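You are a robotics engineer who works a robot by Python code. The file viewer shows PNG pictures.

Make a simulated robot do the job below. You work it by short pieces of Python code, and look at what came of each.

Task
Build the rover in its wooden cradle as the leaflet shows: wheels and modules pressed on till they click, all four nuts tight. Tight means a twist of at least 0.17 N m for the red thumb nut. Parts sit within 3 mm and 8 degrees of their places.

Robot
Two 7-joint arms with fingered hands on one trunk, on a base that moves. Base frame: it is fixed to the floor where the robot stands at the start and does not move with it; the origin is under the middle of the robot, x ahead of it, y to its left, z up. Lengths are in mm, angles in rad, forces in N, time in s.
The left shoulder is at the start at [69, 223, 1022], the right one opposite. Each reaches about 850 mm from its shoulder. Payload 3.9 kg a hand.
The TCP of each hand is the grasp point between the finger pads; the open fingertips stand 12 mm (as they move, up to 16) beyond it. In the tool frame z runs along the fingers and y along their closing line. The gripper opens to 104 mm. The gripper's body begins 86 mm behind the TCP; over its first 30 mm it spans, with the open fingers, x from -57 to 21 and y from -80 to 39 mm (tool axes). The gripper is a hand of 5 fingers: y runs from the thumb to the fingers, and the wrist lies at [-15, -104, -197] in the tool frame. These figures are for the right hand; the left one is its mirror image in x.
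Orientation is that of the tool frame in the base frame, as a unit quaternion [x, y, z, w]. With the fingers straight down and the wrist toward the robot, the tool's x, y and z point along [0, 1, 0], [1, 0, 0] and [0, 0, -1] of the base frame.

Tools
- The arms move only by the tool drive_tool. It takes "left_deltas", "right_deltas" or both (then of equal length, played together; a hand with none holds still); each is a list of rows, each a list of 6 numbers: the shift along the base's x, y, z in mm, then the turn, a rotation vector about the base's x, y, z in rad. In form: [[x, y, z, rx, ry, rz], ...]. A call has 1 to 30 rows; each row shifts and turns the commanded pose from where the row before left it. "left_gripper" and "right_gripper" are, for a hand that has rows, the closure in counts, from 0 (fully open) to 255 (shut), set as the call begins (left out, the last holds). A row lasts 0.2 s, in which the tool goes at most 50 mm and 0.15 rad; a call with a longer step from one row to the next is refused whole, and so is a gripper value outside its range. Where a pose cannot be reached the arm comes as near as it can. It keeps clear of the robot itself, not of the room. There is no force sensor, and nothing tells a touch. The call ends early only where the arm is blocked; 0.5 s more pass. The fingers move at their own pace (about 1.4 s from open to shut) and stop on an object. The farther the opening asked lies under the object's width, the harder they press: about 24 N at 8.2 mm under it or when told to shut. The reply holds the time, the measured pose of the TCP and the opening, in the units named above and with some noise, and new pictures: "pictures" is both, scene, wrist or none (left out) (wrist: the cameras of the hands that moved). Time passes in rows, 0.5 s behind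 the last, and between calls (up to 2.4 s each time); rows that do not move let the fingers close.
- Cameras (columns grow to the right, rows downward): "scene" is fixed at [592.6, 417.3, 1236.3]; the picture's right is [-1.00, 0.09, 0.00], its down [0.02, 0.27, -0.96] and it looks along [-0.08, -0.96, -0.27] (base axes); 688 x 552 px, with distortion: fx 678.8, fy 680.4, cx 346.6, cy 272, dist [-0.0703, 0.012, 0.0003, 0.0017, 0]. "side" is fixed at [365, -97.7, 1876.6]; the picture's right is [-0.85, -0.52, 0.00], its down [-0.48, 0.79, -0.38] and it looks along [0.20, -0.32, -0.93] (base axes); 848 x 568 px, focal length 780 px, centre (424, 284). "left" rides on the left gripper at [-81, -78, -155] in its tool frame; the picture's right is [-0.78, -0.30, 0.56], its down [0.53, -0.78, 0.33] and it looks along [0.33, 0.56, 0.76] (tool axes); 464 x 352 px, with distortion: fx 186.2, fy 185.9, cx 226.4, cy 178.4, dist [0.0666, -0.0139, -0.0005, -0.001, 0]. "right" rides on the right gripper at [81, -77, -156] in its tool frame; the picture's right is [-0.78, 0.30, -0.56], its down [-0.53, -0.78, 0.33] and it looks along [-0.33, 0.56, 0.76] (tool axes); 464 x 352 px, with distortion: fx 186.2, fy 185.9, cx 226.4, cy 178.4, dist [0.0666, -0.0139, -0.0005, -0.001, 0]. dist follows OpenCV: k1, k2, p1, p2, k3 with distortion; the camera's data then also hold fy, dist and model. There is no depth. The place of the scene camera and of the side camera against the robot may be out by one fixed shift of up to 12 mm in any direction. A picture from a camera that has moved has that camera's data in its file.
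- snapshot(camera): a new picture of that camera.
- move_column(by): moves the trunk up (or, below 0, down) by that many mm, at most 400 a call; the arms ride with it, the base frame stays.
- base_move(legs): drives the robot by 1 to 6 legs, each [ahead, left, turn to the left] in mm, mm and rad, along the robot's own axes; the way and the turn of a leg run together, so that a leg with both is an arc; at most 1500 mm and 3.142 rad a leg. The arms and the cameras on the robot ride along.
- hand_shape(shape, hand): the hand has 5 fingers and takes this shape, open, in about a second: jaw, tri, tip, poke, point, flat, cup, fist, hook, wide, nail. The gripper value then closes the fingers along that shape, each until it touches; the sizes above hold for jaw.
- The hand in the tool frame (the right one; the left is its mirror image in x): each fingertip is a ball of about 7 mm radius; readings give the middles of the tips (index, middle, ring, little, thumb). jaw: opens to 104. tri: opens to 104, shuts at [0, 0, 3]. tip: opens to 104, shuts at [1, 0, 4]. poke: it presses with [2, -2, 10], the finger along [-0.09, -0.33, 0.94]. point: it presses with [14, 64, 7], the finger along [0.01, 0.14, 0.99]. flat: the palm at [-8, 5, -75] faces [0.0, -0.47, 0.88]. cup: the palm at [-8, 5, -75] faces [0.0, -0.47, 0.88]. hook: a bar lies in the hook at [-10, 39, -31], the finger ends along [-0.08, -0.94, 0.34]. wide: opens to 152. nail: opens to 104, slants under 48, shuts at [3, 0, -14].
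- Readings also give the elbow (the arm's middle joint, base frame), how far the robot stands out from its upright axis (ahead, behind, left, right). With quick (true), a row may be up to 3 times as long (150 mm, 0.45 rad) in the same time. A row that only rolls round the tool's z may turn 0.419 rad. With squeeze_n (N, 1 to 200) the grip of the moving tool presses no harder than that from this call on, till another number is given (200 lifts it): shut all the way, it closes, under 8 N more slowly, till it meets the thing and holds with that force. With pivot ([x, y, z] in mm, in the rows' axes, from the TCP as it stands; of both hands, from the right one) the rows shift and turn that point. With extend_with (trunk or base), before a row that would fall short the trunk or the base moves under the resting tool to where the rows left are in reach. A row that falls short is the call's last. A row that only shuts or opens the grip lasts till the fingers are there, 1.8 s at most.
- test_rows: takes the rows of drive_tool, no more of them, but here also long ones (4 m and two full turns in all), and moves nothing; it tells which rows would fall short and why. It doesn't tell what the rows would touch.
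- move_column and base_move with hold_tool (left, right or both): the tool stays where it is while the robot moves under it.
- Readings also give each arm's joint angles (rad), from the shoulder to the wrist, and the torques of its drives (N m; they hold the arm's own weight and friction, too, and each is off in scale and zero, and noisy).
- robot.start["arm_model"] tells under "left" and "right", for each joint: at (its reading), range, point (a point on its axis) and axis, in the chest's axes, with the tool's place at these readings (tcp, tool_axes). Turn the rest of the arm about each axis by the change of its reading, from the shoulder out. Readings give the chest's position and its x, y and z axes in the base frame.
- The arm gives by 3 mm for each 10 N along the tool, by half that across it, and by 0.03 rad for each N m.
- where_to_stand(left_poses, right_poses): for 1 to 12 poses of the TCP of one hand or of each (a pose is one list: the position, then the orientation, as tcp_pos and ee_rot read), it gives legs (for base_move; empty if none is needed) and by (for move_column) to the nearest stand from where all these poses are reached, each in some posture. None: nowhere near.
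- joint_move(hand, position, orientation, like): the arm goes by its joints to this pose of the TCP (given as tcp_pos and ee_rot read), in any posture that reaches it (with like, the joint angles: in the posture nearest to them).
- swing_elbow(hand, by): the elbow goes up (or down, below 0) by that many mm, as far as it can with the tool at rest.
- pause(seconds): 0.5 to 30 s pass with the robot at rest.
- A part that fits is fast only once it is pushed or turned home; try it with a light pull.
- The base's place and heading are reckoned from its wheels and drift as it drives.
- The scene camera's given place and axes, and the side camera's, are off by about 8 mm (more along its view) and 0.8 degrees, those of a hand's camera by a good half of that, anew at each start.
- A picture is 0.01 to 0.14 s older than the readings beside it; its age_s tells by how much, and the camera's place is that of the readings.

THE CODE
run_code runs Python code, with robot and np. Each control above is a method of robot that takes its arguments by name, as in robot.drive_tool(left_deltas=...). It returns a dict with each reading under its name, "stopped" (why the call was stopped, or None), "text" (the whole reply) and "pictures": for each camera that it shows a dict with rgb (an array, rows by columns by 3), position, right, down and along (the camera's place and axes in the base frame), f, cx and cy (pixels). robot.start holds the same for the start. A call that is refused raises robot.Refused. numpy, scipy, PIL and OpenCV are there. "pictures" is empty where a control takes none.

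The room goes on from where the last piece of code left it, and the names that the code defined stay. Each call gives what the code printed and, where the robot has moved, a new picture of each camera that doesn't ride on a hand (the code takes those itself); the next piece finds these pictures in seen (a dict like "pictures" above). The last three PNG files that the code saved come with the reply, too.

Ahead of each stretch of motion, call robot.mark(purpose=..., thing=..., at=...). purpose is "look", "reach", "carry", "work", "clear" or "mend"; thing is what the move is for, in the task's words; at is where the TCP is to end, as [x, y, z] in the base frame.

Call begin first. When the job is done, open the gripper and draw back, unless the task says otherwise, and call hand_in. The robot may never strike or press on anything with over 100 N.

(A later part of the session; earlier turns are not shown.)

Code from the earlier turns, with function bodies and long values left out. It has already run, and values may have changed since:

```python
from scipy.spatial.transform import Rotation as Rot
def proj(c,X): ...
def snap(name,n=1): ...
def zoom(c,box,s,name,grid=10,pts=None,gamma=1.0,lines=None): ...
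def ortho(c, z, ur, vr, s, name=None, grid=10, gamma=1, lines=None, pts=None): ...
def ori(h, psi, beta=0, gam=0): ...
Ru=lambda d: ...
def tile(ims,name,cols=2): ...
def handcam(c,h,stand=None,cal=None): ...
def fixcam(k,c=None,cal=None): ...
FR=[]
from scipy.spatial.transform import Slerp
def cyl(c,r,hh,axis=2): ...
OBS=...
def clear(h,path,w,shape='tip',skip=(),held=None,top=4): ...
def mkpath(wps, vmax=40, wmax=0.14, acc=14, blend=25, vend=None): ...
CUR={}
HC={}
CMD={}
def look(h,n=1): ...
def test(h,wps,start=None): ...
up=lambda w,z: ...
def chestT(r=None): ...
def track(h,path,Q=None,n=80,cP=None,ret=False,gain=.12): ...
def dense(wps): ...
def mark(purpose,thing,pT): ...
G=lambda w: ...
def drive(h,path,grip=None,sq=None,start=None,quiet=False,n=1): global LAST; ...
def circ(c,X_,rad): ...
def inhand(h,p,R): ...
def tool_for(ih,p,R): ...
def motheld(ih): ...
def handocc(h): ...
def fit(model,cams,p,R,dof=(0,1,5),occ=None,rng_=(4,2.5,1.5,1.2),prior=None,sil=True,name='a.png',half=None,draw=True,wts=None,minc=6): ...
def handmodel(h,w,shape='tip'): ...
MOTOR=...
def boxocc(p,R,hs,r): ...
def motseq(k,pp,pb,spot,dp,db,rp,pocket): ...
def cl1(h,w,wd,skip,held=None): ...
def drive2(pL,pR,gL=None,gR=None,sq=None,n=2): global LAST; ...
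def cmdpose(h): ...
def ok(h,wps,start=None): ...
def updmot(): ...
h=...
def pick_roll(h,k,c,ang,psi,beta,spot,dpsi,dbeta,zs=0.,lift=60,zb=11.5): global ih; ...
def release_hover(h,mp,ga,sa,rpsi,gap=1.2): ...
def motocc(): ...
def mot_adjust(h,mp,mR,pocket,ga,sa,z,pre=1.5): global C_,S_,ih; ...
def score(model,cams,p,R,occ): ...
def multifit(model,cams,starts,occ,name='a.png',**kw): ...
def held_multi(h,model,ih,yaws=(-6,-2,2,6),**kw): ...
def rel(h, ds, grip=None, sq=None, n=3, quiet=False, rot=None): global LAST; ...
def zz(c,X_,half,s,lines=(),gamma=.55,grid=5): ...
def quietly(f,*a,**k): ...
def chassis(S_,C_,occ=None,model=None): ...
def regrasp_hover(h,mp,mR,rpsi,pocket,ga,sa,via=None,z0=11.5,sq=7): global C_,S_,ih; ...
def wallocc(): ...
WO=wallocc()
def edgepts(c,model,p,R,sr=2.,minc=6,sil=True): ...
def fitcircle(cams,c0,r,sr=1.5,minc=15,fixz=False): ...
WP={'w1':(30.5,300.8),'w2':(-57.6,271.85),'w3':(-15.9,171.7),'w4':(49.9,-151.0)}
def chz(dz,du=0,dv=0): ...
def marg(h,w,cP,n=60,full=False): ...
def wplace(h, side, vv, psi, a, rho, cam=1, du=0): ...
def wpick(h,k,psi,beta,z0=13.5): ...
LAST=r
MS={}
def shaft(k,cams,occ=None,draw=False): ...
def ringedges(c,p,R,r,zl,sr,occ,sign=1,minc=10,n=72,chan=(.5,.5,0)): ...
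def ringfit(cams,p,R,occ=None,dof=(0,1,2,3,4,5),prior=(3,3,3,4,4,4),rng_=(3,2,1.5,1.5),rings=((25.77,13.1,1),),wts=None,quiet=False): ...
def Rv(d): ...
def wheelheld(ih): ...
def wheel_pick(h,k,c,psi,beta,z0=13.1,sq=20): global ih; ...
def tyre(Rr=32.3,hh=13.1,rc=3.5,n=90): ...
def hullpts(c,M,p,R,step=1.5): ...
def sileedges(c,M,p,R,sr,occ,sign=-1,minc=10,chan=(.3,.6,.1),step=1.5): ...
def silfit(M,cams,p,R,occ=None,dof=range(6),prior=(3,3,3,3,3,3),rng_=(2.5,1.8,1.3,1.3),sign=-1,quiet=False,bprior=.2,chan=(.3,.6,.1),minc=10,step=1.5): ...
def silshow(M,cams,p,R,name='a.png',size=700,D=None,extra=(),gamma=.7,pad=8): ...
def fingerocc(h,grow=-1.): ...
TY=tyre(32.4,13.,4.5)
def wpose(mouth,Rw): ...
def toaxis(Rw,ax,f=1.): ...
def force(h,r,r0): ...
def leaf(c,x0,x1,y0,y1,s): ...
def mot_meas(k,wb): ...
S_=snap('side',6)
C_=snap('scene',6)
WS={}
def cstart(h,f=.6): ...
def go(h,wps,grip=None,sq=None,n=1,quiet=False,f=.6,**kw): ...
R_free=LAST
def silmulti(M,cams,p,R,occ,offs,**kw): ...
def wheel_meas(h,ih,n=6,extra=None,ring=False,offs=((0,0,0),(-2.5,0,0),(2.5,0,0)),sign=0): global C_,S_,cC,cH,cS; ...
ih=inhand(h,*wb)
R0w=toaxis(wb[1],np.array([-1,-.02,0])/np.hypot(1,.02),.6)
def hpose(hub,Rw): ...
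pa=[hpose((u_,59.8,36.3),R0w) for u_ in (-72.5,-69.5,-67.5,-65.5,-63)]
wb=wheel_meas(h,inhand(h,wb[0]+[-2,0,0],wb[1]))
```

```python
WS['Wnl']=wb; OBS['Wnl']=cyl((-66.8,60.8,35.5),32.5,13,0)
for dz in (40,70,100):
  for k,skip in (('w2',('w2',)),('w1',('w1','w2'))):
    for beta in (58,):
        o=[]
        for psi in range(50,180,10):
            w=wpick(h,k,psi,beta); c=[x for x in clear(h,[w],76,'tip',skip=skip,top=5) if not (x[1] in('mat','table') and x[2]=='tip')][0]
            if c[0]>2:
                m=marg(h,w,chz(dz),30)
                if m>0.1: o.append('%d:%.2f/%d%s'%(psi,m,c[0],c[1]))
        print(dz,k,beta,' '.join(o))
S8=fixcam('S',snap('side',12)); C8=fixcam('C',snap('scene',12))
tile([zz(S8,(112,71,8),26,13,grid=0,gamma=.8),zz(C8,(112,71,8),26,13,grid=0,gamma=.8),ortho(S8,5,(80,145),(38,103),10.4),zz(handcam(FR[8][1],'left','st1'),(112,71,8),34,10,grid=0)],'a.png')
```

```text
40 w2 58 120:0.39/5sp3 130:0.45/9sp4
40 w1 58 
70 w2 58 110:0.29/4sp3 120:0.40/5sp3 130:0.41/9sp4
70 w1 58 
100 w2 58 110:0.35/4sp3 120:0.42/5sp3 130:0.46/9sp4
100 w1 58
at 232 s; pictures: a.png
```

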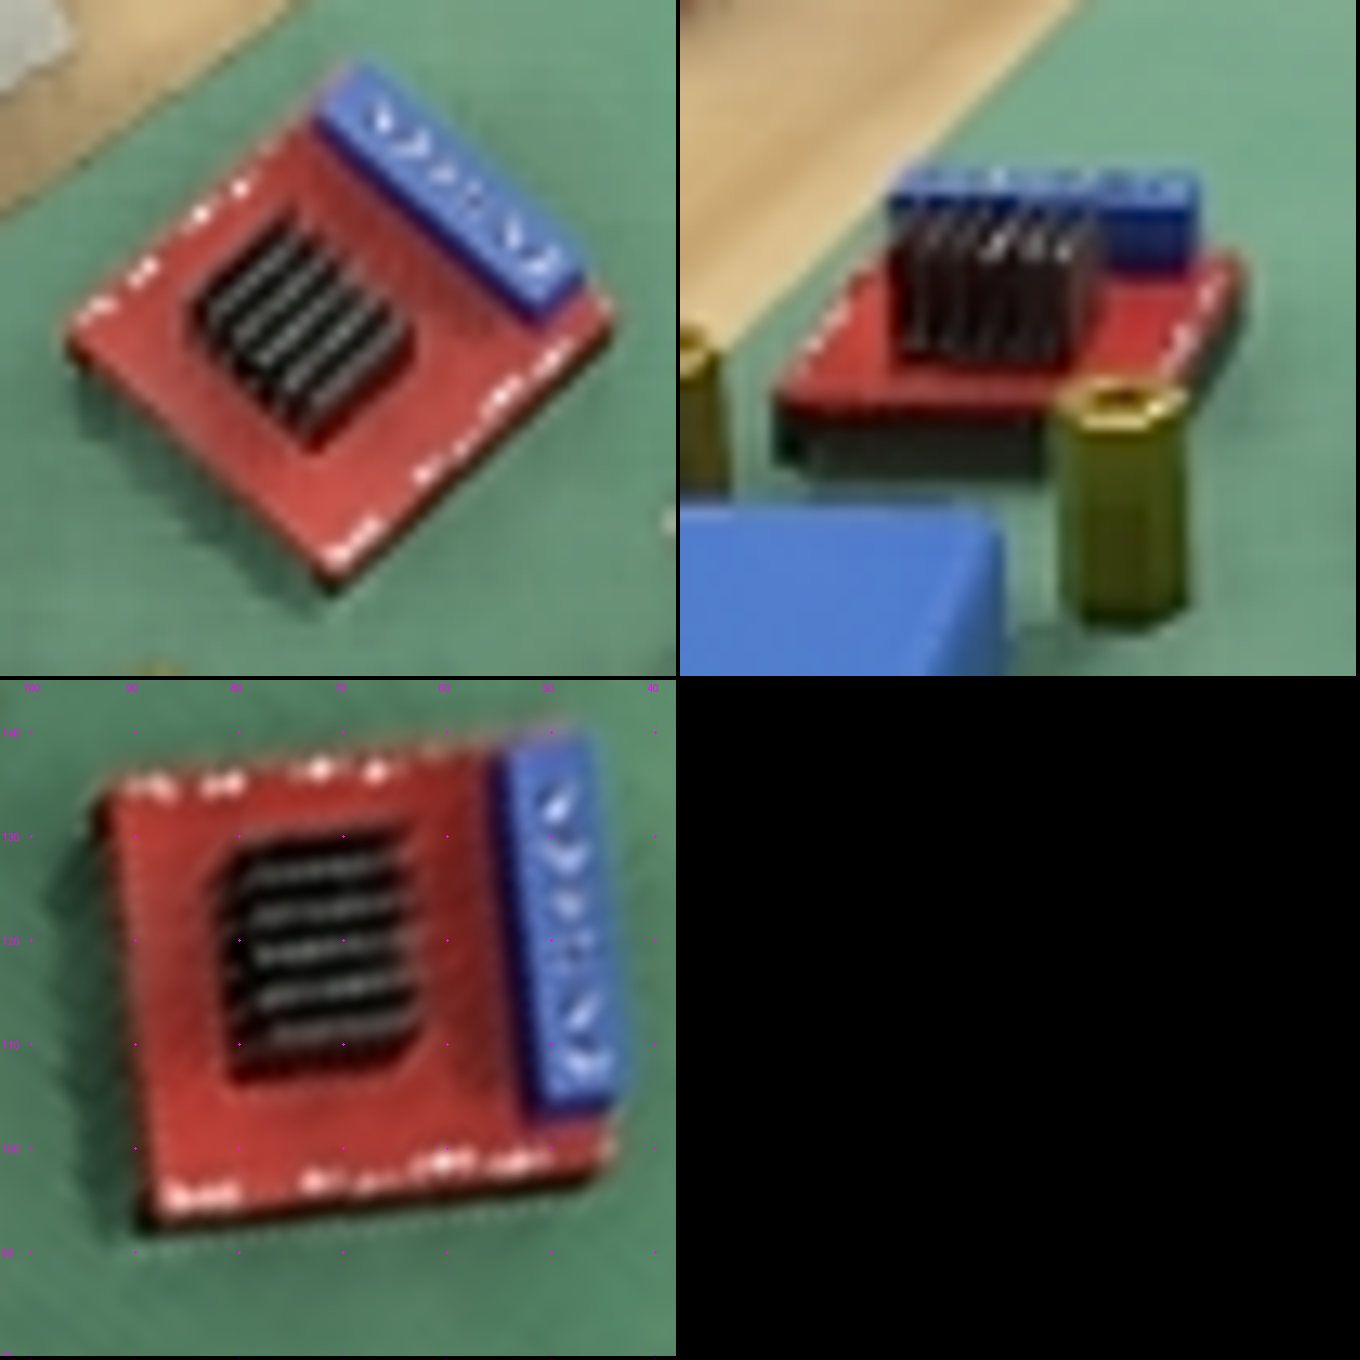

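```python
for dz in (40,90):
  for psi in (70,85,100,115,130):
    w=wpick('right','w1',psi,56); print(dz,'right w1',psi,marg('right',w,chz(dz),40),clear('right',[w],76,'tip',skip=('w1','w2'),top=3))
for dz in (90,110):
  for psi in (-130,-110,-90,-70):
    w=wpick('left','w1',psi,58); print(dz,'left w1',psi,marg('left',w,chz(dz),40),clear('left',[w],76,'tip',skip=('w1','w2'),top=3))
  for rho in (0,8,15):
    w=wplace('left',1,62,-90,58,rho,1,12); print(dz,'left FL',rho,marg('left',w,chz(dz),40),clear('left',[w],62,'tip',top=3))
  for rho in (0,10):
    w=wplace('right',1,-62,90,58,rho,1,12); print(dz,'right FR',rho,marg('right',w,chz(dz),40),clear('right',[w],62,'tip',top=3))
    w=wplace('right',1,62,90,58,rho,1,12); print(dz,'right FL',rho,marg('right',w,chz(dz),40),clear('right',[w],62,'tip',top=3))
```

```text
40 right w1 70 -60 [(6.3, 'mat', 'tip', 0), (14.3, 'table', 'tip', 0), (58.0, 'bat', 'tip', 0)]
40 right w1 85 0 [(6.3, 'mat', 'tip', 0), (14.3, 'table', 'tip', 0), (44.4, 'sp3', 'cam', 0)]
40 right w1 100 0 [(6.3, 'mat', 'tip', 0), (9.4, 'son', 'cam', 0), (14.3, 'table', 'tip', 0)]
40 right w1 115 0.3 [(-12.6, 'son', 'cam', 0), (6.3, 'mat', 'tip', 0), (14.3, 'table', 'tip', 0)]
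40 right w1 130 0.36 [(-2.5, 'chassis', 'cam', 0), (2.6, 'Wnl', 'cam', 0), (6.3, 'mat', 'tip', 0)]
90 right w1 70 -58 [(6.3, 'mat', 'tip', 0), (14.3, 'table', 'tip', 0), (58.0, 'bat', 'tip', 0)]
90 right w1 85 0 [(6.3, 'mat', 'tip', 0), (14.3, 'table', 'tip', 0), (44.4, 'sp3', 'cam', 0)]
90 right w1 100 0 [(6.3, 'mat', 'tip', 0), (9.4, 'son', 'cam', 0), (14.3, 'table', 'tip', 0)]
90 right w1 115 0.3 [(-12.6, 'son', 'cam', 0), (6.3, 'mat', 'tip', 0), (14.3, 'table', 'tip', 0)]
90 right w1 130 0.34 [(-2.5, 'chassis', 'cam', 0), (2.6, 'Wnl', 'cam', 0), (6.3, 'mat', 'tip', 0)]
90 left w1 -130 0.91 [(6.3, 'mat', 'tip', 0), (14.3, 'table', 'tip', 0), (56.0, 'turret', 'wrist', 0)]
90 left w1 -110 0.63 [(6.3, 'mat', 'tip', 0), (14.3, 'table', 'tip', 0), (58.0, 'bat', 'tip', 0)]
90 left w1 -90 0.39 [(6.3, 'mat', 'tip', 0), (14.3, 'table', 'tip', 0), (43.7, 'bat', 'tip', 0)]
90 left w1 -70 0.21 [(6.3, 'mat', 'tip', 0), (14.3, 'table', 'tip', 0), (34.8, 'bat', 'tip', 0)]
90 left FL 0 0.45 [(8.8, 'drv', 'tip', 0), (9.3, 'sp2', 'tip', 0), (16.9, 'leaflet', 'wrist', 0)]
90 left FL 8 0.47 [(13.0, 'drv', 'tip', 0), (13.8, 'sp2', 'tip', 0), (19.7, 'cradleA', 'tip', 0)]
90 left FL 15 0.44 [(16.7, 'drv', 'tip', 0), (18.1, 'sp2', 'tip', 0), (19.2, 'mat', 'tip', 0)]
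90 right FR 0 0.47 [(20.6, 'cradleA', 'tip', 0), (23.0, 'chassis', 'tip', 0), (26.3, 'Mfr', 'tip', 0)]
90 right FL 0 0.31 [(9.1, 'drv', 'tip', 0), (9.5, 'sp2', 'tip', 0), (20.6, 'cradleA', 'tip', 0)]
90 right FR 10 0.46 [(22.5, 'mat', 'tip', 0), (22.8, 'chassis', 'tip', 0), (23.4, 'cradleA', 'tip', 0)]
90 right FL 10 0.4 [(14.2, 'drv', 'tip', 0), (15.0, 'sp2', 'tip', 0), (19.5, 'cradleA', 'tip', 0)]
110 left w1 -130 0.92 [(6.3, 'mat', 'tip', 0), (14.3, 'table', 'tip', 0), (56.0, 'turret', 'wrist', 0)]
110 left w1 -110 0.68 [(6.3, 'mat', 'tip', 0), (14.3, 'table', 'tip', 0), (58.0, 'bat', 'tip', 0)]
110 left w1 -90 0.44 [(6.3, 'mat', 'tip', 0), (14.3, 'table', 'tip', 0), (43.7, 'bat', 'tip', 0)]
110 left w1 -70 0.27 [(6.3, 'mat', 'tip', 0), (14.3, 'table', 'tip', 0), (34.8, 'bat', 'tip', 0)]
110 left FL 0 0.33 [(8.8, 'drv', 'tip', 0), (9.3, 'sp2', 'tip', 0), (16.9, 'leaflet', 'wrist', 0)]
110 left FL 8 0.39 [(13.0, 'drv', 'tip', 0), (13.8, 'sp2', 'tip', 0), (19.7, 'cradleA', 'tip', 0)]
110 left FL 15 0.41 [(16.7, 'drv', 'tip', 0), (18.1, 'sp2', 'tip', 0), (19.2, 'mat', 'tip', 0)]
110 right FR 0 0.43 [(20.6, 'cradleA', 'tip', 0), (23.0, 'chassis', 'tip', 0), (26.3, 'Mfr', 'tip', 0)]
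110 right FL 0 -3 [(9.1, 'drv', 'tip', 0), (9.5, 'sp2', 'tip', 0), (20.6, 'cradleA', 'tip', 0)]
110 right FR 10 0.33 [(22.5, 'mat', 'tip', 0), (22.8, 'chassis', 'tip', 0), (23.4, 'cradleA', 'tip', 0)]
110 right FL 10 -1 [(14.2, 'drv', 'tip', 0), (15.0, 'sp2', 'tip', 0), (19.5, 'cradleA', 'tip', 0)]
at 232 s; pictures: none, as the robot has not moved
```

```python
g=wpick(h,'w2',130,58,13.1); w0=CUR[h]
seq=[(w0[0]+[-6,0,50],w0[1]),up(g,90)]
pa=mkpath([w0]+seq); cl=clear(h,pa,78,top=4); print(len(pa),cl)
print(clear(h,[up(g,z_) for z_ in (90,60,36,15,0)],78,skip=('w2',),top=5))
if cl[0][0]>2 and ok(h,seq):
    mark('reach','wheel',g[0])
    drive(h,[w0,w0]+pa,grip=G(78),start=cstart(h,1.),n=1)
    r=robot.move_column(by=-130,hold_tool='right'); LAST=r; print(r['stopped'],r['trunk travel left (down, up)']); look(h,4); CMD[h]=CUR[h]; print(CUR[h][0],chestT(),look('left')[0])
S_=snap('side',6); C_=snap('scene',6); cC=fixcam('C',C_); cS=fixcam('S',S_); cH=handcam(HC[h],h)
ph,_=ringfit([cH],(*WP['w2'],13.3),np.eye(3),handocc(h),dof=(0,1))
```

```text
10 [(8.1, 'Wnl', 'curl', 0), (12.5, 'Mnl', 'tip', 0), (16.3, 'chassis', 'tip', 0), (16.9, 'cradleA', 'tip', 0)]
[(5.9, 'mat', 'tip', 4), (9.5, 'sp3', 'fin', 4), (9.5, 'sp4', 'cam', 4), (12.7, 'son', 'fin', 4), (13.9, 'table', 'tip', 4)]
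right t 235.3 at [-58.7 269.1 106.5] err [ 1.08 -0.92  1.67] [-0.07 -0.1  -0.07] w 79.5 idx [ 0.2 46.1  3.3] th [ -0.9 -47.    2.6] q [ 1.34  0.02 -1.87  1.59  0.39 -0.26 -0.2 ]
None [-239.0, 153.0]
[-57.45 270.35 105.52] (array([-446.39,    6.64,  264.9 ]), array([[ 1.  , -0.01,  0.08],
       [ 0.01,  1.  ,  0.  ],
       [-0.08, -0.  ,  1.  ]])) [-228.96  498.85   38.53]
ring [-57.29 270.22  13.3 ] shift [ 0.31 -1.63  0.  ] axis [0. 0. 1.] n [(0, 59)] med 0.32 bias [0.09]
at 238 s; pictures: scene, side
```

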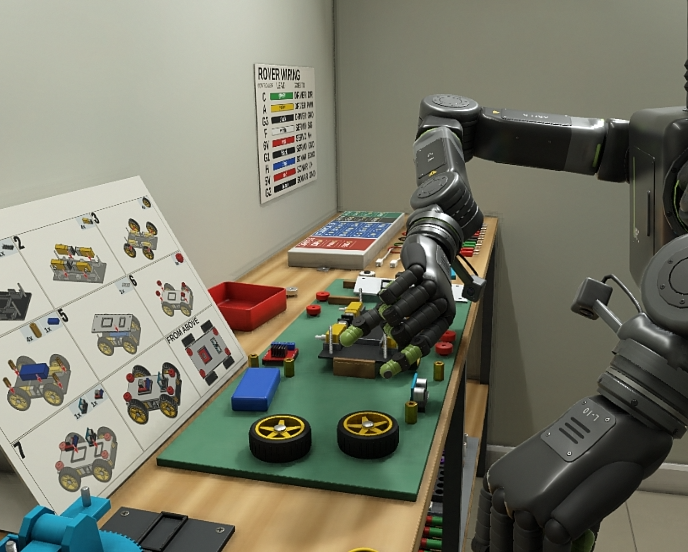

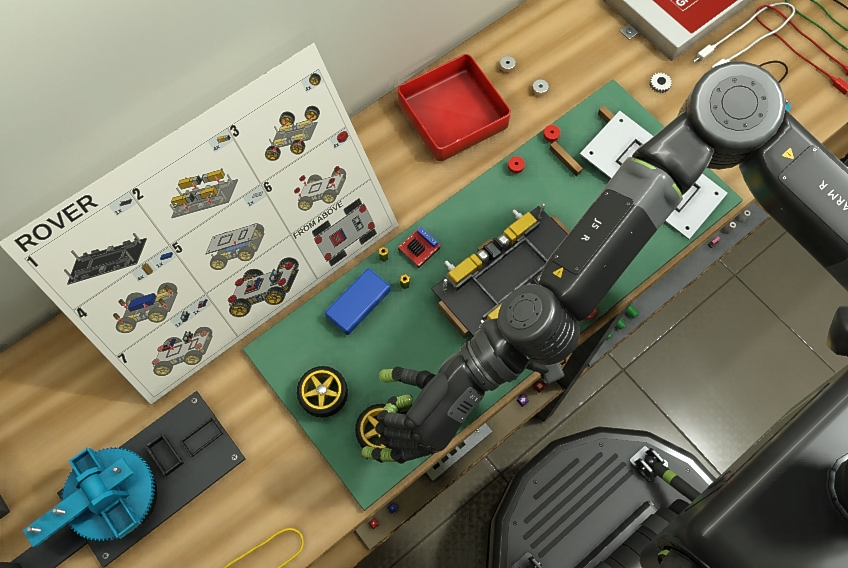

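```python
for psi in (122,126,130,134,138):
    g=wpick(h,'w2',psi,58,13.1); print(psi,[x for x in clear(h,[up(g,z_) for z_ in (30,15,0)],78,skip=('w2',),top=7) if x[1] not in('mat','table')][:4])
S,tag=handmodel(h,79,'tip'); Pw=CUR[h][0]+S[:,:3]@CUR[h][1].T
ims=[]
for c in (cC,cS):
    uv=proj(c,Pw); m=(uv.max(0)+uv.min(0))/2; hf=int((uv.max(0)-uv.min(0)).max()/2+30); x0,y0=int(m[0]-hf),int(m[1]-hf)
    ims.append(zoom(c,(x0,y0,x0+2*hf,y0+2*hf),800/(2*hf),None,grid=0,gamma=.7,lines=[circ(c,p_,r_) for p_,r_ in zip(Pw,S[:,3])]))
tile(ims,'a.png')
pl=wplace(h,1,-62,90,58,5,1,12); g=wpick(h,'w2',130,58,13.1)
print(track(h,dense([CUR[h],g,up(g,90),up(pl,70),pl]),Q=LAST['right_joint angles']))
```

```text
122 [(5.8, 'sp3', 'fin', 2), (15.4, 'son', 'fin', 2), (35.5, 'sp4', 'cam', 2), (40.8, 'Wnl', 'wrist', 2)]
126 [(7.3, 'sp3', 'fin', 2), (13.8, 'son', 'fin', 2), (22.4, 'sp4', 'cam', 2), (31.9, 'Wnl', 'wrist', 2)]
130 [(9.5, 'sp3', 'fin', 2), (9.5, 'sp4', 'cam', 2), (12.7, 'son', 'fin', 2), (24.3, 'Wnl', 'wrist', 2)]
134 [(-2.5, 'sp4', 'cam', 2), (12.3, 'sp3', 'fin', 2), (12.5, 'son', 'fin', 2), (18.4, 'Wnl', 'wrist', 2)]
138 [(-11.5, 'sp4', 'cam', 2), (13.5, 'son', 'fin', 2), (14.8, 'Wnl', 'wrist', 2), (14.8, 'sp3', 'fin', 2)]
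margin 0.28 err 35.0 elbowz>=202 q0 [ 1.79  0.03 -1.82  1.81  0.63 -0.36 -0.07] qend [ 1.48  0.25 -1.39  0.63  2.25 -1.68 -1.  ]
at 238 s; pictures: a.png
```

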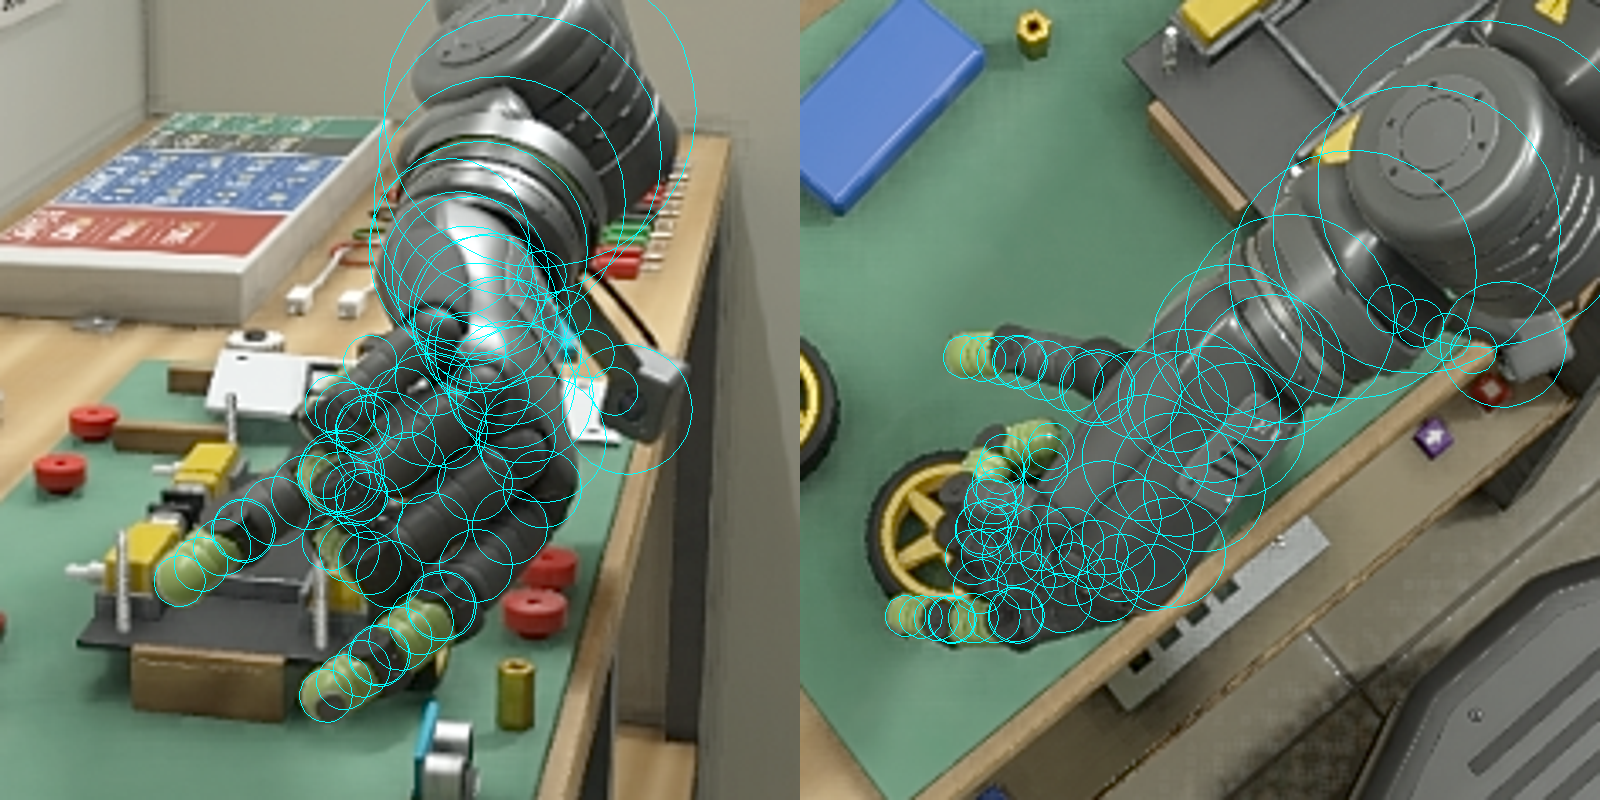

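```python
g=wpick(h,'w2',131,58,13.1); ih_=(g[1].T@(np.r_[WP['w2'],13.1]-g[0]),g[1].T)
def farseq(ih,rho,tip,g):
    Rw=Ru(rho)@ori(h,90,-32)@ih[1]; cen=np.array([tip[0]+4.5,tip[1],37.3])+13*Rw[:,2]
    hov=tool_for(ih,cen,Rw); fin=tool_for(ih,cen-[19,0,1],Rw); sl=Slerp([0,1],Rot.from_matrix([np.eye(3),Rw]))
    m1=tool_for(ih,(-5,170,95),sl(.3).as_matrix()); m2=tool_for(ih,(72,10,100),sl(.8).as_matrix())
    return [up(g,55),m1,m2,(hov[0]+[3,5,36],hov[1]),hov],fin
for rho in (0,8):
    seq,fin=farseq(ih_,rho,(66,-61.5),g); pa=mkpath([g]+seq)
    print(len(pa),clear(h,pa[1:],62,held=wheelheld(ih_),skip=('w2',),top=5)); print(track(h,dense([CUR[h],g]+seq),Q=LAST['right_joint angles']))
    print(test(h,[g]+pa+[fin])[:400])
```

```text
18 [(4.4, 'Mfrs', 'held', 14), (5.0, 'mat', 'held', 16), (5.0, 'studA', 'held', 7), (13.0, 'table', 'held', 16), (18.5, 'chassis', 'held', 16)]
margin 0.00 err 32.0 elbowz>=206 q0 [ 1.79  0.03 -1.82  1.81  0.63 -0.36 -0.07] qend [ 1.73  0.17 -2.23  0.61 -0.19  1.56  1.98]
every row is in reach
right fingertips at the last pose, as now bent (base frame): [[530.0, -549.0, 894.0], [546.0, -607.0, 933.0], [562.0, -616.0, 931.0], [574.0, -622.0, 931.0], [500.0, -636.0, 895.0]]
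17 [(4.2, 'studA', 'held', 7), (4.4, 'Mfrs', 'held', 13), (5.4, 'mat', 'held', 15), (13.4, 'table', 'held', 15), (18.5, 'chassis', 'held', 15)]
margin 0.00 err 23.9 elbowz>=206 q0 [ 1.79  0.03 -1.82  1.81  0.63 -0.36 -0.07] qend [ 1.7   0.2  -2.2   0.61 -0.1   1.57  1.89]
every row is in reach
right fingertips at the last pose, as now bent (base frame): [[531.0, -549.0, 901.0], [545.0, -612.0, 932.0], [561.0, -621.0, 930.0], [573.0, -626.0, 930.0], [500.0, -636.0, 889.0]]
at 238 s; pictures: scene, side
```

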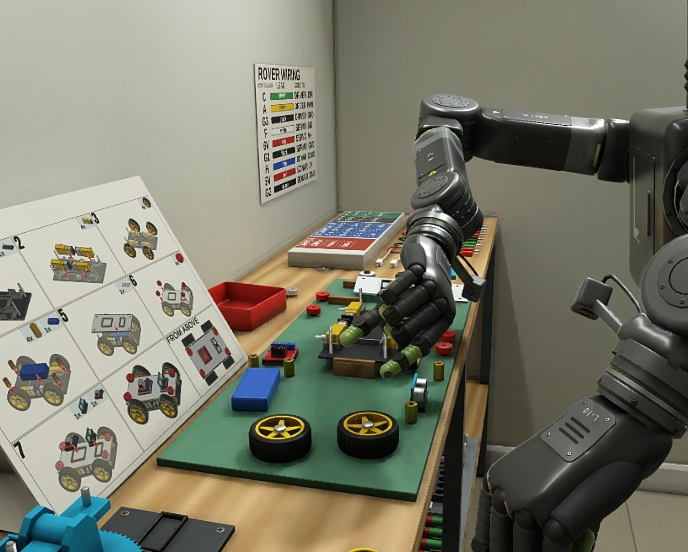

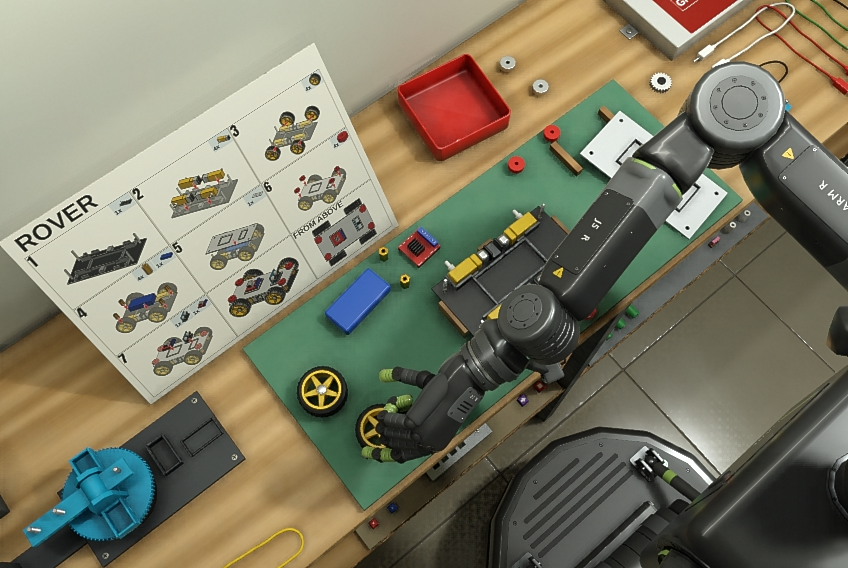

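```python
def dense2(wps,acc=12): return [wps[0]]+[w for a_,b_ in zip(wps,wps[1:]) for w in mkpath([a_,b_],vmax=12,wmax=.04,acc=40)]
seq,fin=farseq(ih_,5,(66,-61.5),g)
def wt(c,psi,beta): return tool_for(ih_,c,ori(h,psi,beta)@ih_[1])
for nm,mids in (('slerp',seq[1:3]),('beta first',[wt((-15,190,100),128,20),wt((70,30,108),105,-20)]),('psi first',[wt((-15,190,100),100,45),wt((70,30,108),85,-5)])):
    sq_=[CUR[h],g,seq[0]]+mids+seq[3:]; Qs=track(h,dense2(sq_),Q=LAST['right_joint angles'],ret=True,gain=.03)
    print(nm,track(h,dense2(sq_),Q=LAST['right_joint angles'],gain=.03)); print(Qs[::6].round(2)); print(clear(h,mkpath(sq_[1:])[1:],62,held=wheelheld(ih_),skip=('w2',),top=4))
```

```text
slerp margin 0.27 err 0.0 elbowz>=196 q0 [ 1.79  0.03 -1.82  1.81  0.63 -0.36 -0.07] qend [ 1.47  0.24 -1.34  0.61  2.2  -1.7  -0.99]
[[ 1.78  0.04 -1.81  1.81  0.64 -0.36 -0.1 ]
 [ 1.54  0.05 -1.8   1.75  0.55 -0.37 -0.25]
 [ 1.56  0.06 -1.75  1.78  0.66 -0.4  -0.34]
 [ 1.74  0.14 -1.8   1.79  1.12 -0.32 -0.47]
 [ 1.74  0.25 -1.72  1.73  1.74 -0.45 -0.9 ]
 [ 1.63  0.33 -1.53  1.62  1.91 -0.75 -0.99]
 [ 1.56  0.35 -1.39  1.47  2.01 -1.02 -0.97]
 [ 1.52  0.34 -1.29  1.26  2.07 -1.27 -0.94]
 [ 1.51  0.3  -1.24  1.    2.12 -1.5  -0.92]
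 [ 1.51  0.26 -1.27  0.74  2.17 -1.68 -0.92]
 [ 1.47  0.24 -1.34  0.61  2.2  -1.7  -0.99]]
[(4.1, 'studA', 'held', 7), (4.4, 'Mfrs', 'held', 13), (5.2, 'mat', 'held', 15), (13.2, 'table', 'held', 15)]
beta first margin 0.28 err 0.0 elbowz>=196 q0 [ 1.79  0.03 -1.82  1.81  0.63 -0.36 -0.07] qend [ 1.48  0.24 -1.37  0.61  2.23 -1.7  -1.  ]
[[ 1.78  0.04 -1.81  1.81  0.64 -0.36 -0.1 ]
 [ 1.54  0.05 -1.8   1.75  0.55 -0.37 -0.25]
 [ 1.56  0.06 -1.75  1.78  0.66 -0.4  -0.34]
 [ 1.84  0.05 -1.87  1.73  1.3  -0.29 -0.58]
 [ 1.77  0.1  -1.7   1.61  1.84 -0.61 -1.03]
 [ 1.7   0.08 -1.53  1.43  1.97 -0.97 -1.1 ]
 [ 1.64  0.11 -1.43  1.29  2.01 -1.2  -1.05]
 [ 1.62  0.12 -1.37  1.12  2.05 -1.4  -1.  ]
 [ 1.62  0.1  -1.36  0.87  2.11 -1.59 -0.98]
 [ 1.61  0.13 -1.39  0.7   2.19 -1.69 -0.97]
 [ 1.54  0.23 -1.37  0.61  2.25 -1.73 -0.95]]
[(4.4, 'Mfrs', 'held', 14), (5.2, 'mat', 'held', 16), (8.7, 'studA', 'held', 9), (13.2, 'table', 'held', 16)]
psi first margin 0.25 err 0.0 elbowz>=196 q0 [ 1.79  0.03 -1.82  1.81  0.63 -0.36 -0.07] qend [ 1.46  0.24 -1.32  0.61  2.19 -1.71 -0.99]
[[ 1.78  0.04 -1.81  1.81  0.64 -0.36 -0.1 ]
 [ 1.54  0.05 -1.8   1.75  0.55 -0.37 -0.25]
 [ 1.56  0.06 -1.75  1.78  0.66 -0.4  -0.34]
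 [ 1.51  0.1  -1.61  1.86  0.69 -0.65 -0.29]
 [ 1.49  0.12 -1.51  1.91  0.69 -0.9  -0.16]
 [ 1.52  0.17 -1.44  1.9   0.82 -1.03 -0.09]
 [ 1.54  0.27 -1.37  1.81  1.15 -1.02 -0.2 ]
 [ 1.54  0.33 -1.31  1.67  1.45 -1.08 -0.34]
 [ 1.54  0.35 -1.26  1.47  1.69 -1.21 -0.45]
 [ 1.52  0.35 -1.22  1.23  1.88 -1.38 -0.6 ]
 [ 1.49  0.31 -1.21  0.92  2.05 -1.58 -0.78]
 [ 1.49  0.23 -1.3   0.62  2.18 -1.73 -0.96]]
[(4.4, 'Mfrs', 'held', 16), (5.2, 'mat', 'held', 18), (13.2, 'table', 'held', 18), (15.0, 'studA', 'held', 9)]
at 238 s; pictures: none, as the robot has not moved
```

```python
mark('reach','wheel',g[0])
wheel_pick(h,'w2',(-57.5,271.3),131,58)
S_=snap('side',6); C_=snap('scene',6); cC=fixcam('C',C_); cS=fixcam('S',S_); cH=handcam(HC[h],h)
pw,Rw_=silfit(TY,[cS,cC],CUR[h][0]+CUR[h][1]@ih[0],np.eye(3),fingerocc(h),dof=(0,1),sign=0); print(inhand(h,pw,Rw_)[0]); silshow(TY,[cS,cC,cH],pw,Rw_,D=silfit.D,pad=25)
```

```text
right t 239.7 at [-59.6 268.5  13.5] err [ 0.01 -0.92 -1.39] [-0.39  0.25 -0.06] w 79.5 idx [ 0.2 46.1  3.3] th [ -0.9 -47.    2.6] q [ 1.53  0.03 -1.86  1.73  0.44 -0.33 -0.13]
right t 241.5 at [-59.6 268.6  13.8] err [-0.03 -0.83 -1.1 ] [-0.38  0.28 -0.06] w 57.1 idx [ 0.1 36.9  4. ] th [ -0.2 -35.    2.9] q [ 1.53  0.03 -1.86  1.73  0.44 -0.33 -0.13]
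ih [-1.25  1.3   3.19]
ring [-58.06 271.84  12.05] shift [-0.11  0.02 -1.05] axis [-0. -0.  1.] n [(0, 20)] med 0.25 bias [0.05]
ih cam [-0.33  1.39  3.69]
sil [-57.52 272.31  13.1 ] shift [0.43 0.49 0.  ] axis [0. 0. 1.] n [58, 73] med 0.58 bias [-0.19 -0.63]
[-1.6   1.39  3.73]
at 241 s; pictures: scene, side, a.png
```

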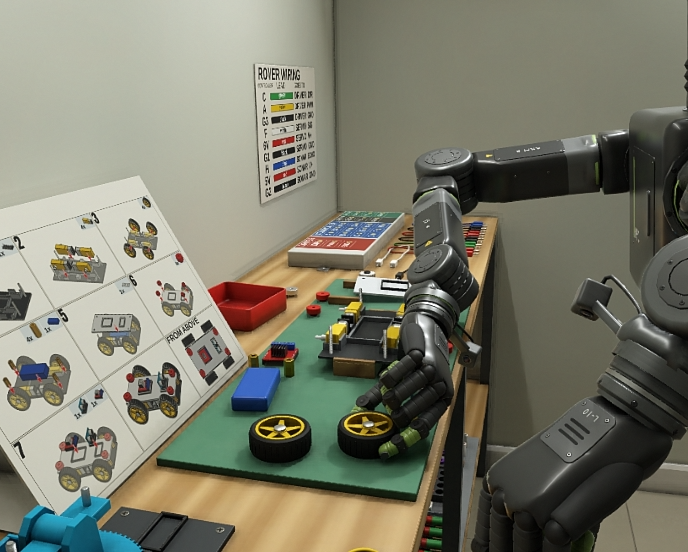

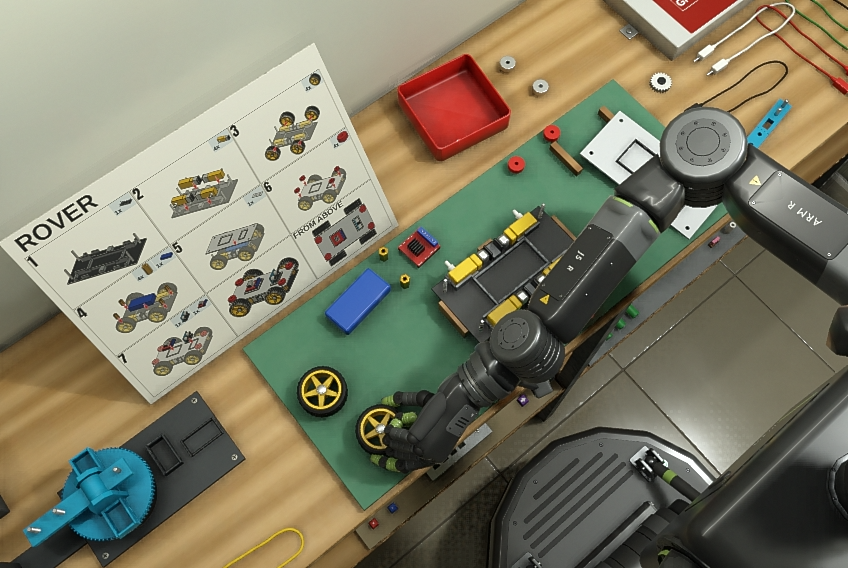

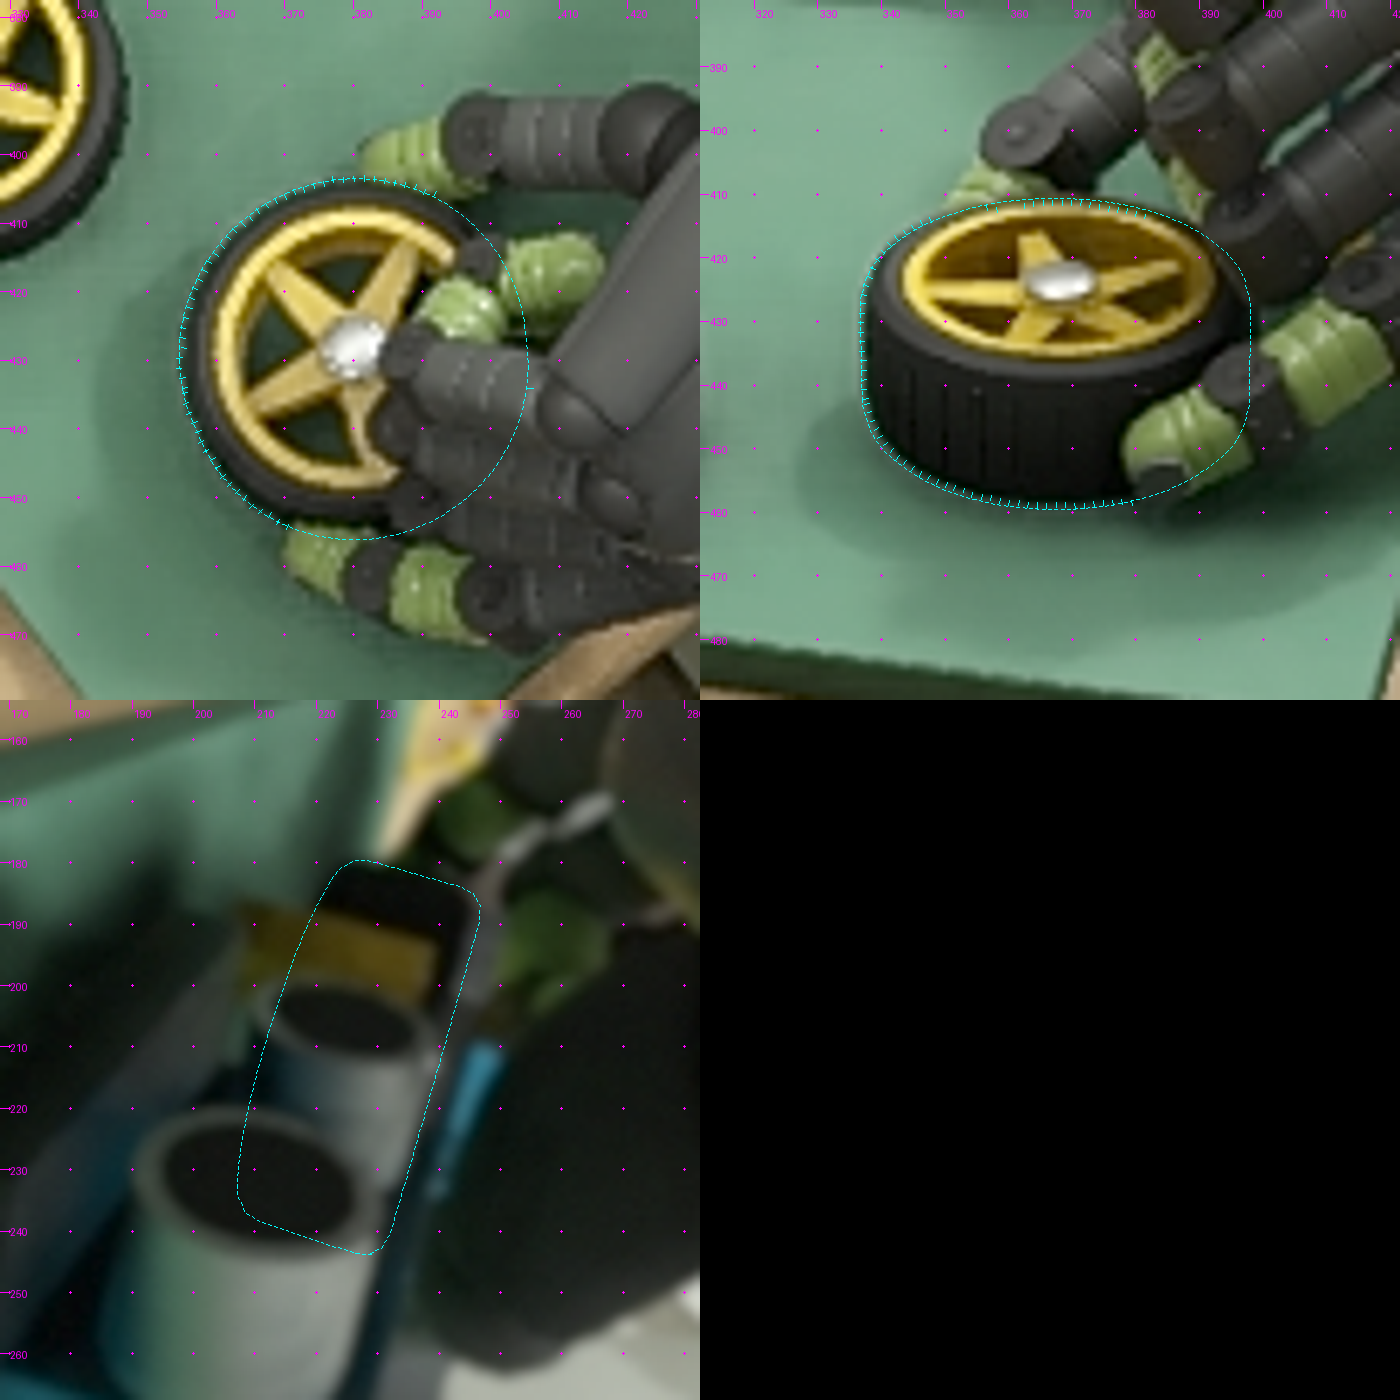

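```python
ih=(np.array([-1.2,1.35,3.6]),ih[1]); ih_=ih
MS['Mfr']=quietly(fit,MOTOR,[cC,cS],*MS['Mfr'],dof=range(6),occ=np.vstack([handocc(h),WO]),rng_=(2,1.5,1.2,1.2),sil=False,prior=(3,3,3,4,4,5),draw=False)
tipF=MS['Mfr'][0]+MS['Mfr'][1]@[21.3,0,27.3]; print(tipF,shaft('Mfr',[cC,cS])[0],MS['Mfr'][1][:,2])
seq,fin=farseq(ih,5,(tipF[0],tipF[1]-.3),CUR[h]); seq[0]=up(CUR[h],60); seq[1:3]=[wt((-15,190,102),100,45),wt((70,30,108),85,-5)]
pa=mkpath([CUR[h]]+seq); cl=clear(h,pa[1:],62,held=wheelheld(ih),top=5); print(len(pa),cl)
if cl[0][0]>2.5 and ok(h,pa+[fin]):
    mark('carry','wheel',fin[0]); drive(h,pa,start=cstart(h),n=2); R_free=LAST
    wb=wheel_meas(h,ih); mot_meas('Mfr',wb); print(shaft('Mfr',[cC,cS])[0],cmdpose(h))
```

```text
[ 65.96 -61.39  36.01] [ 65.46 -61.63  36.15] [ 1. -0.  0.]
20 [(4.5, 'Mfrs', 'held', 16), (5.3, 'mat', 'held', 18), (13.3, 'table', 'held', 18), (15.6, 'studA', 'held', 9), (18.4, 'chassis', 'held', 18)]
right t 246.0 at [ 84.5 -61.3  40.2] err [ 0.19  2.06 -0.73] [ 0.2  -0.02 -0.08] w 55.8 idx [ 0.1 36.9  4. ] th [  1.2 -35.1   3.4] q [ 1.5   0.26 -1.44  0.65  2.3  -1.66 -0.99]
pred [ 83.65 -59.65  36.68] [ 1.   -0.    0.01]
[np.float64(76.1), np.float64(75.5), np.float64(73.9)]
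sil [ 83.41 -61.1   36.92] shift [ 0.03 -0.07 -0.04] axis [ 1.   -0.02 -0.  ] n [59, 54] med 0.46 bias [-0.08 -0.01]
hub face [ 73.41 -60.93  36.94]
motor [ 38.72 -40.06  35.59] tip [ 65.9  -61.5   36.26] shaft [ 1.   -0.01  0.01] wheel dist 44.82 (home 28.1) axis-tip [0.01 0.69 0.7 ]
[ 65.54 -61.72  36.18] [ 0.1  -1.7   1.58]
at 246 s; pictures: scene, side, a.png
```

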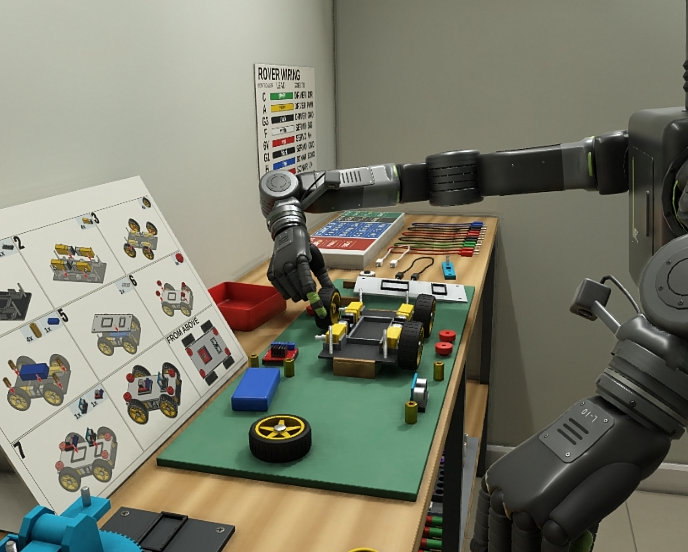

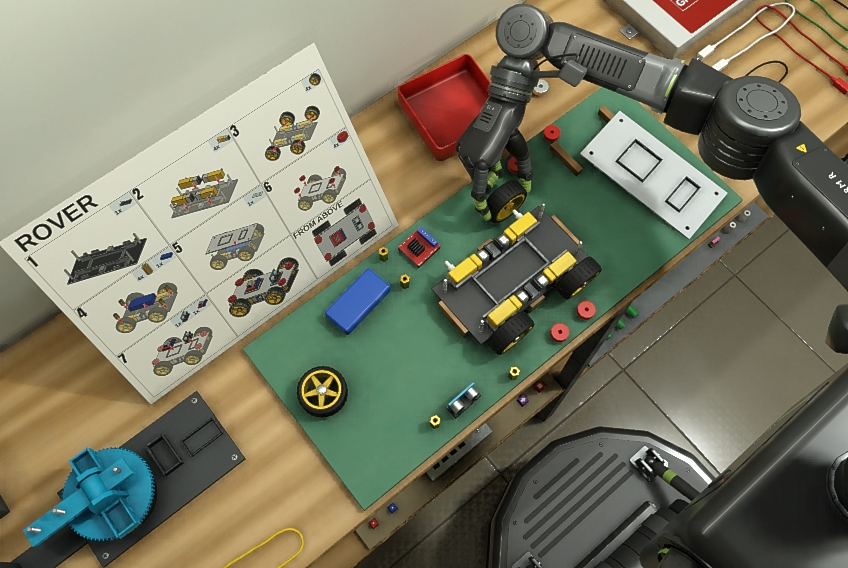

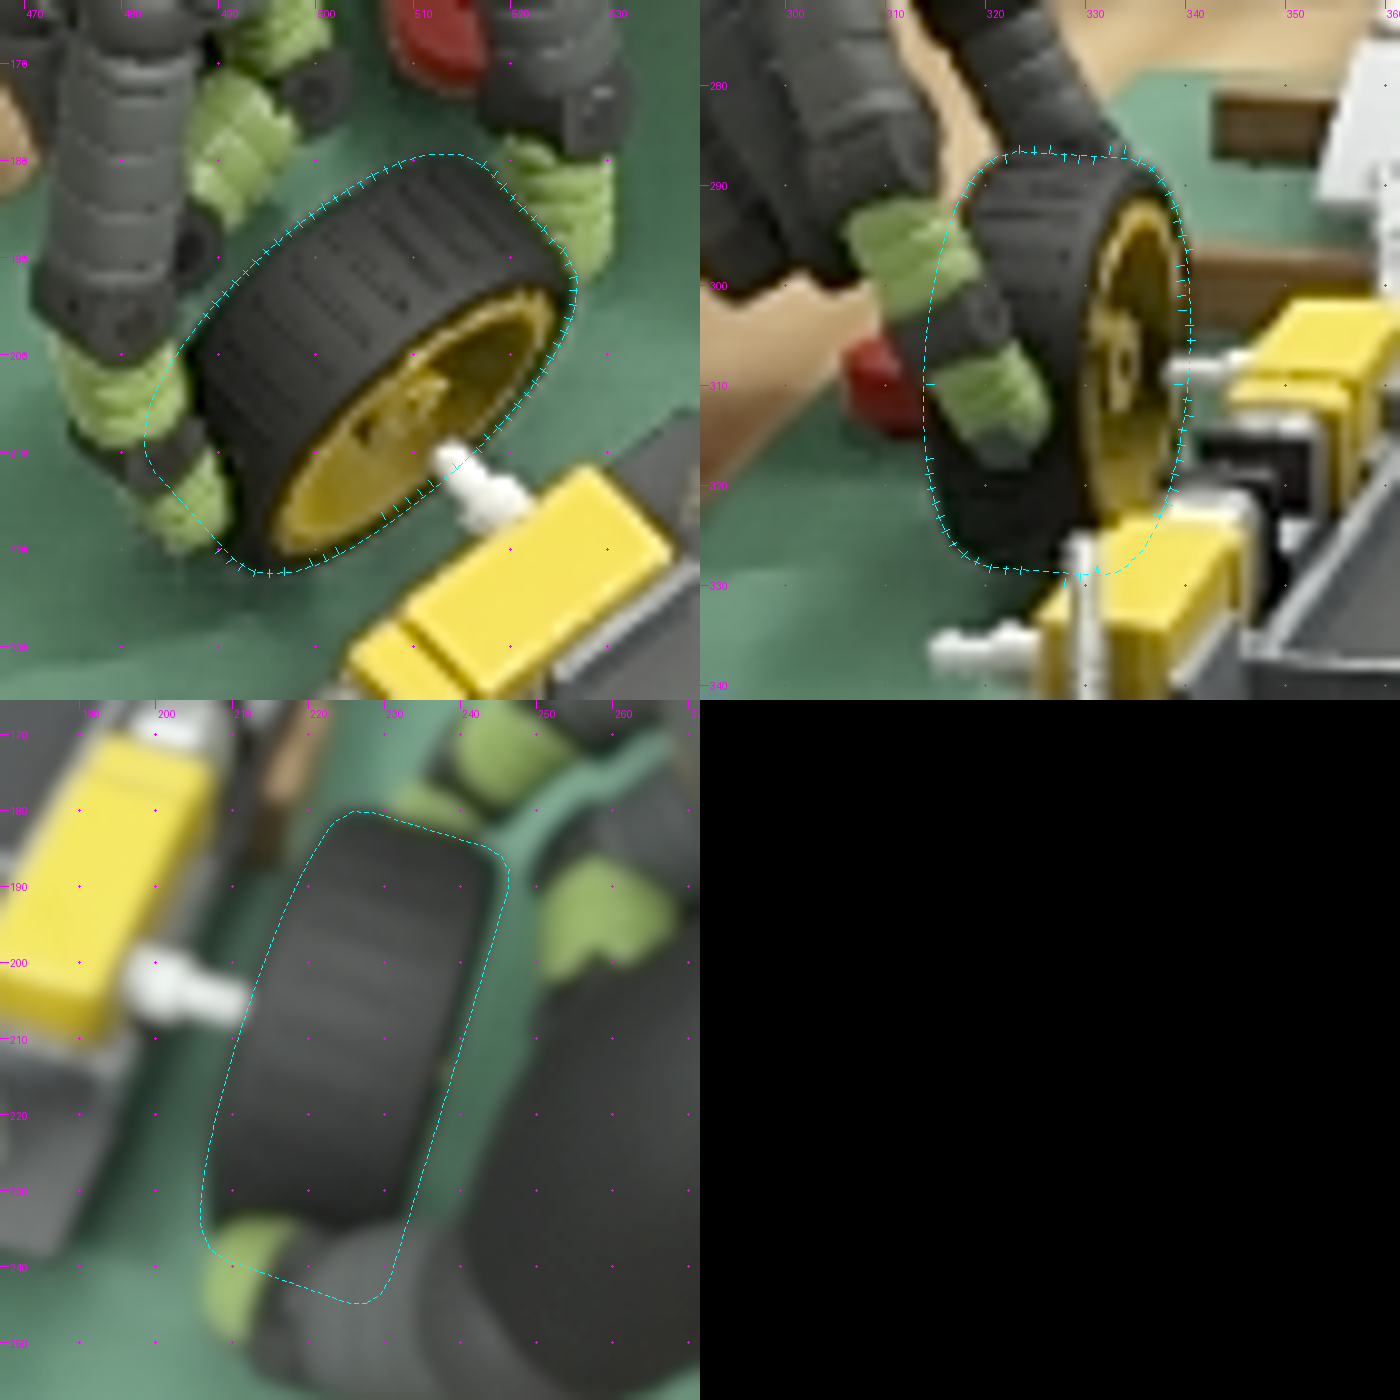

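```python
ih=inhand(h,*wb); R0w=toaxis(wb[1],np.array([1,-.005,0]),.6)
pa=[hpose((u_,-61.7,36.2),R0w) for u_ in (71,68,66,64,61.8)]
mark('work','wheel',hpose((55,-61.7,36.2),R0w)[0]); drive(h,pa,start=cstart(h,.3))
wb=wheel_meas(h,ih); mot_meas('Mfr',wb); print(force(h,LAST,R_free))
```

```text
right t 247.4 at [ 73.1 -63.9  40.4] err [ 0.15 -1.84  0.86] [ 0.02 -0.36 -0.06] w 56.0 idx [ 0.1 36.9  4. ] th [  0.  -35.    2.7] q [ 1.5   0.32 -1.47  0.77  2.32 -1.61 -0.96]
pred [ 71.97 -63.63  37.04] [ 1.   -0.01  0.01]
[np.float64(53.5), np.float64(51.4), np.float64(48.6)]
sil [ 72.18 -63.35  35.24] shift [ 0.02 -0.08 -0.07] axis [ 1.   -0.   -0.02] n [65, 51] med 0.54 bias [-0.36  0.24]
hub face [ 62.19 -63.31  35.48]
motor [ 39.29 -40.94  35.31] tip [ 66.55 -62.26  36.65] shaft [ 1.   -0.    0.04] wheel dist 32.87 (home 28.1) axis-tip [-0.03 -1.07 -1.28]
(array([-0.3, -0. , -0.7]), array([-0.62,  0.05,  0.82, -0.65,  0.06, -0.04, -0.03]))
at 247 s; pictures: scene, side, a.png
```

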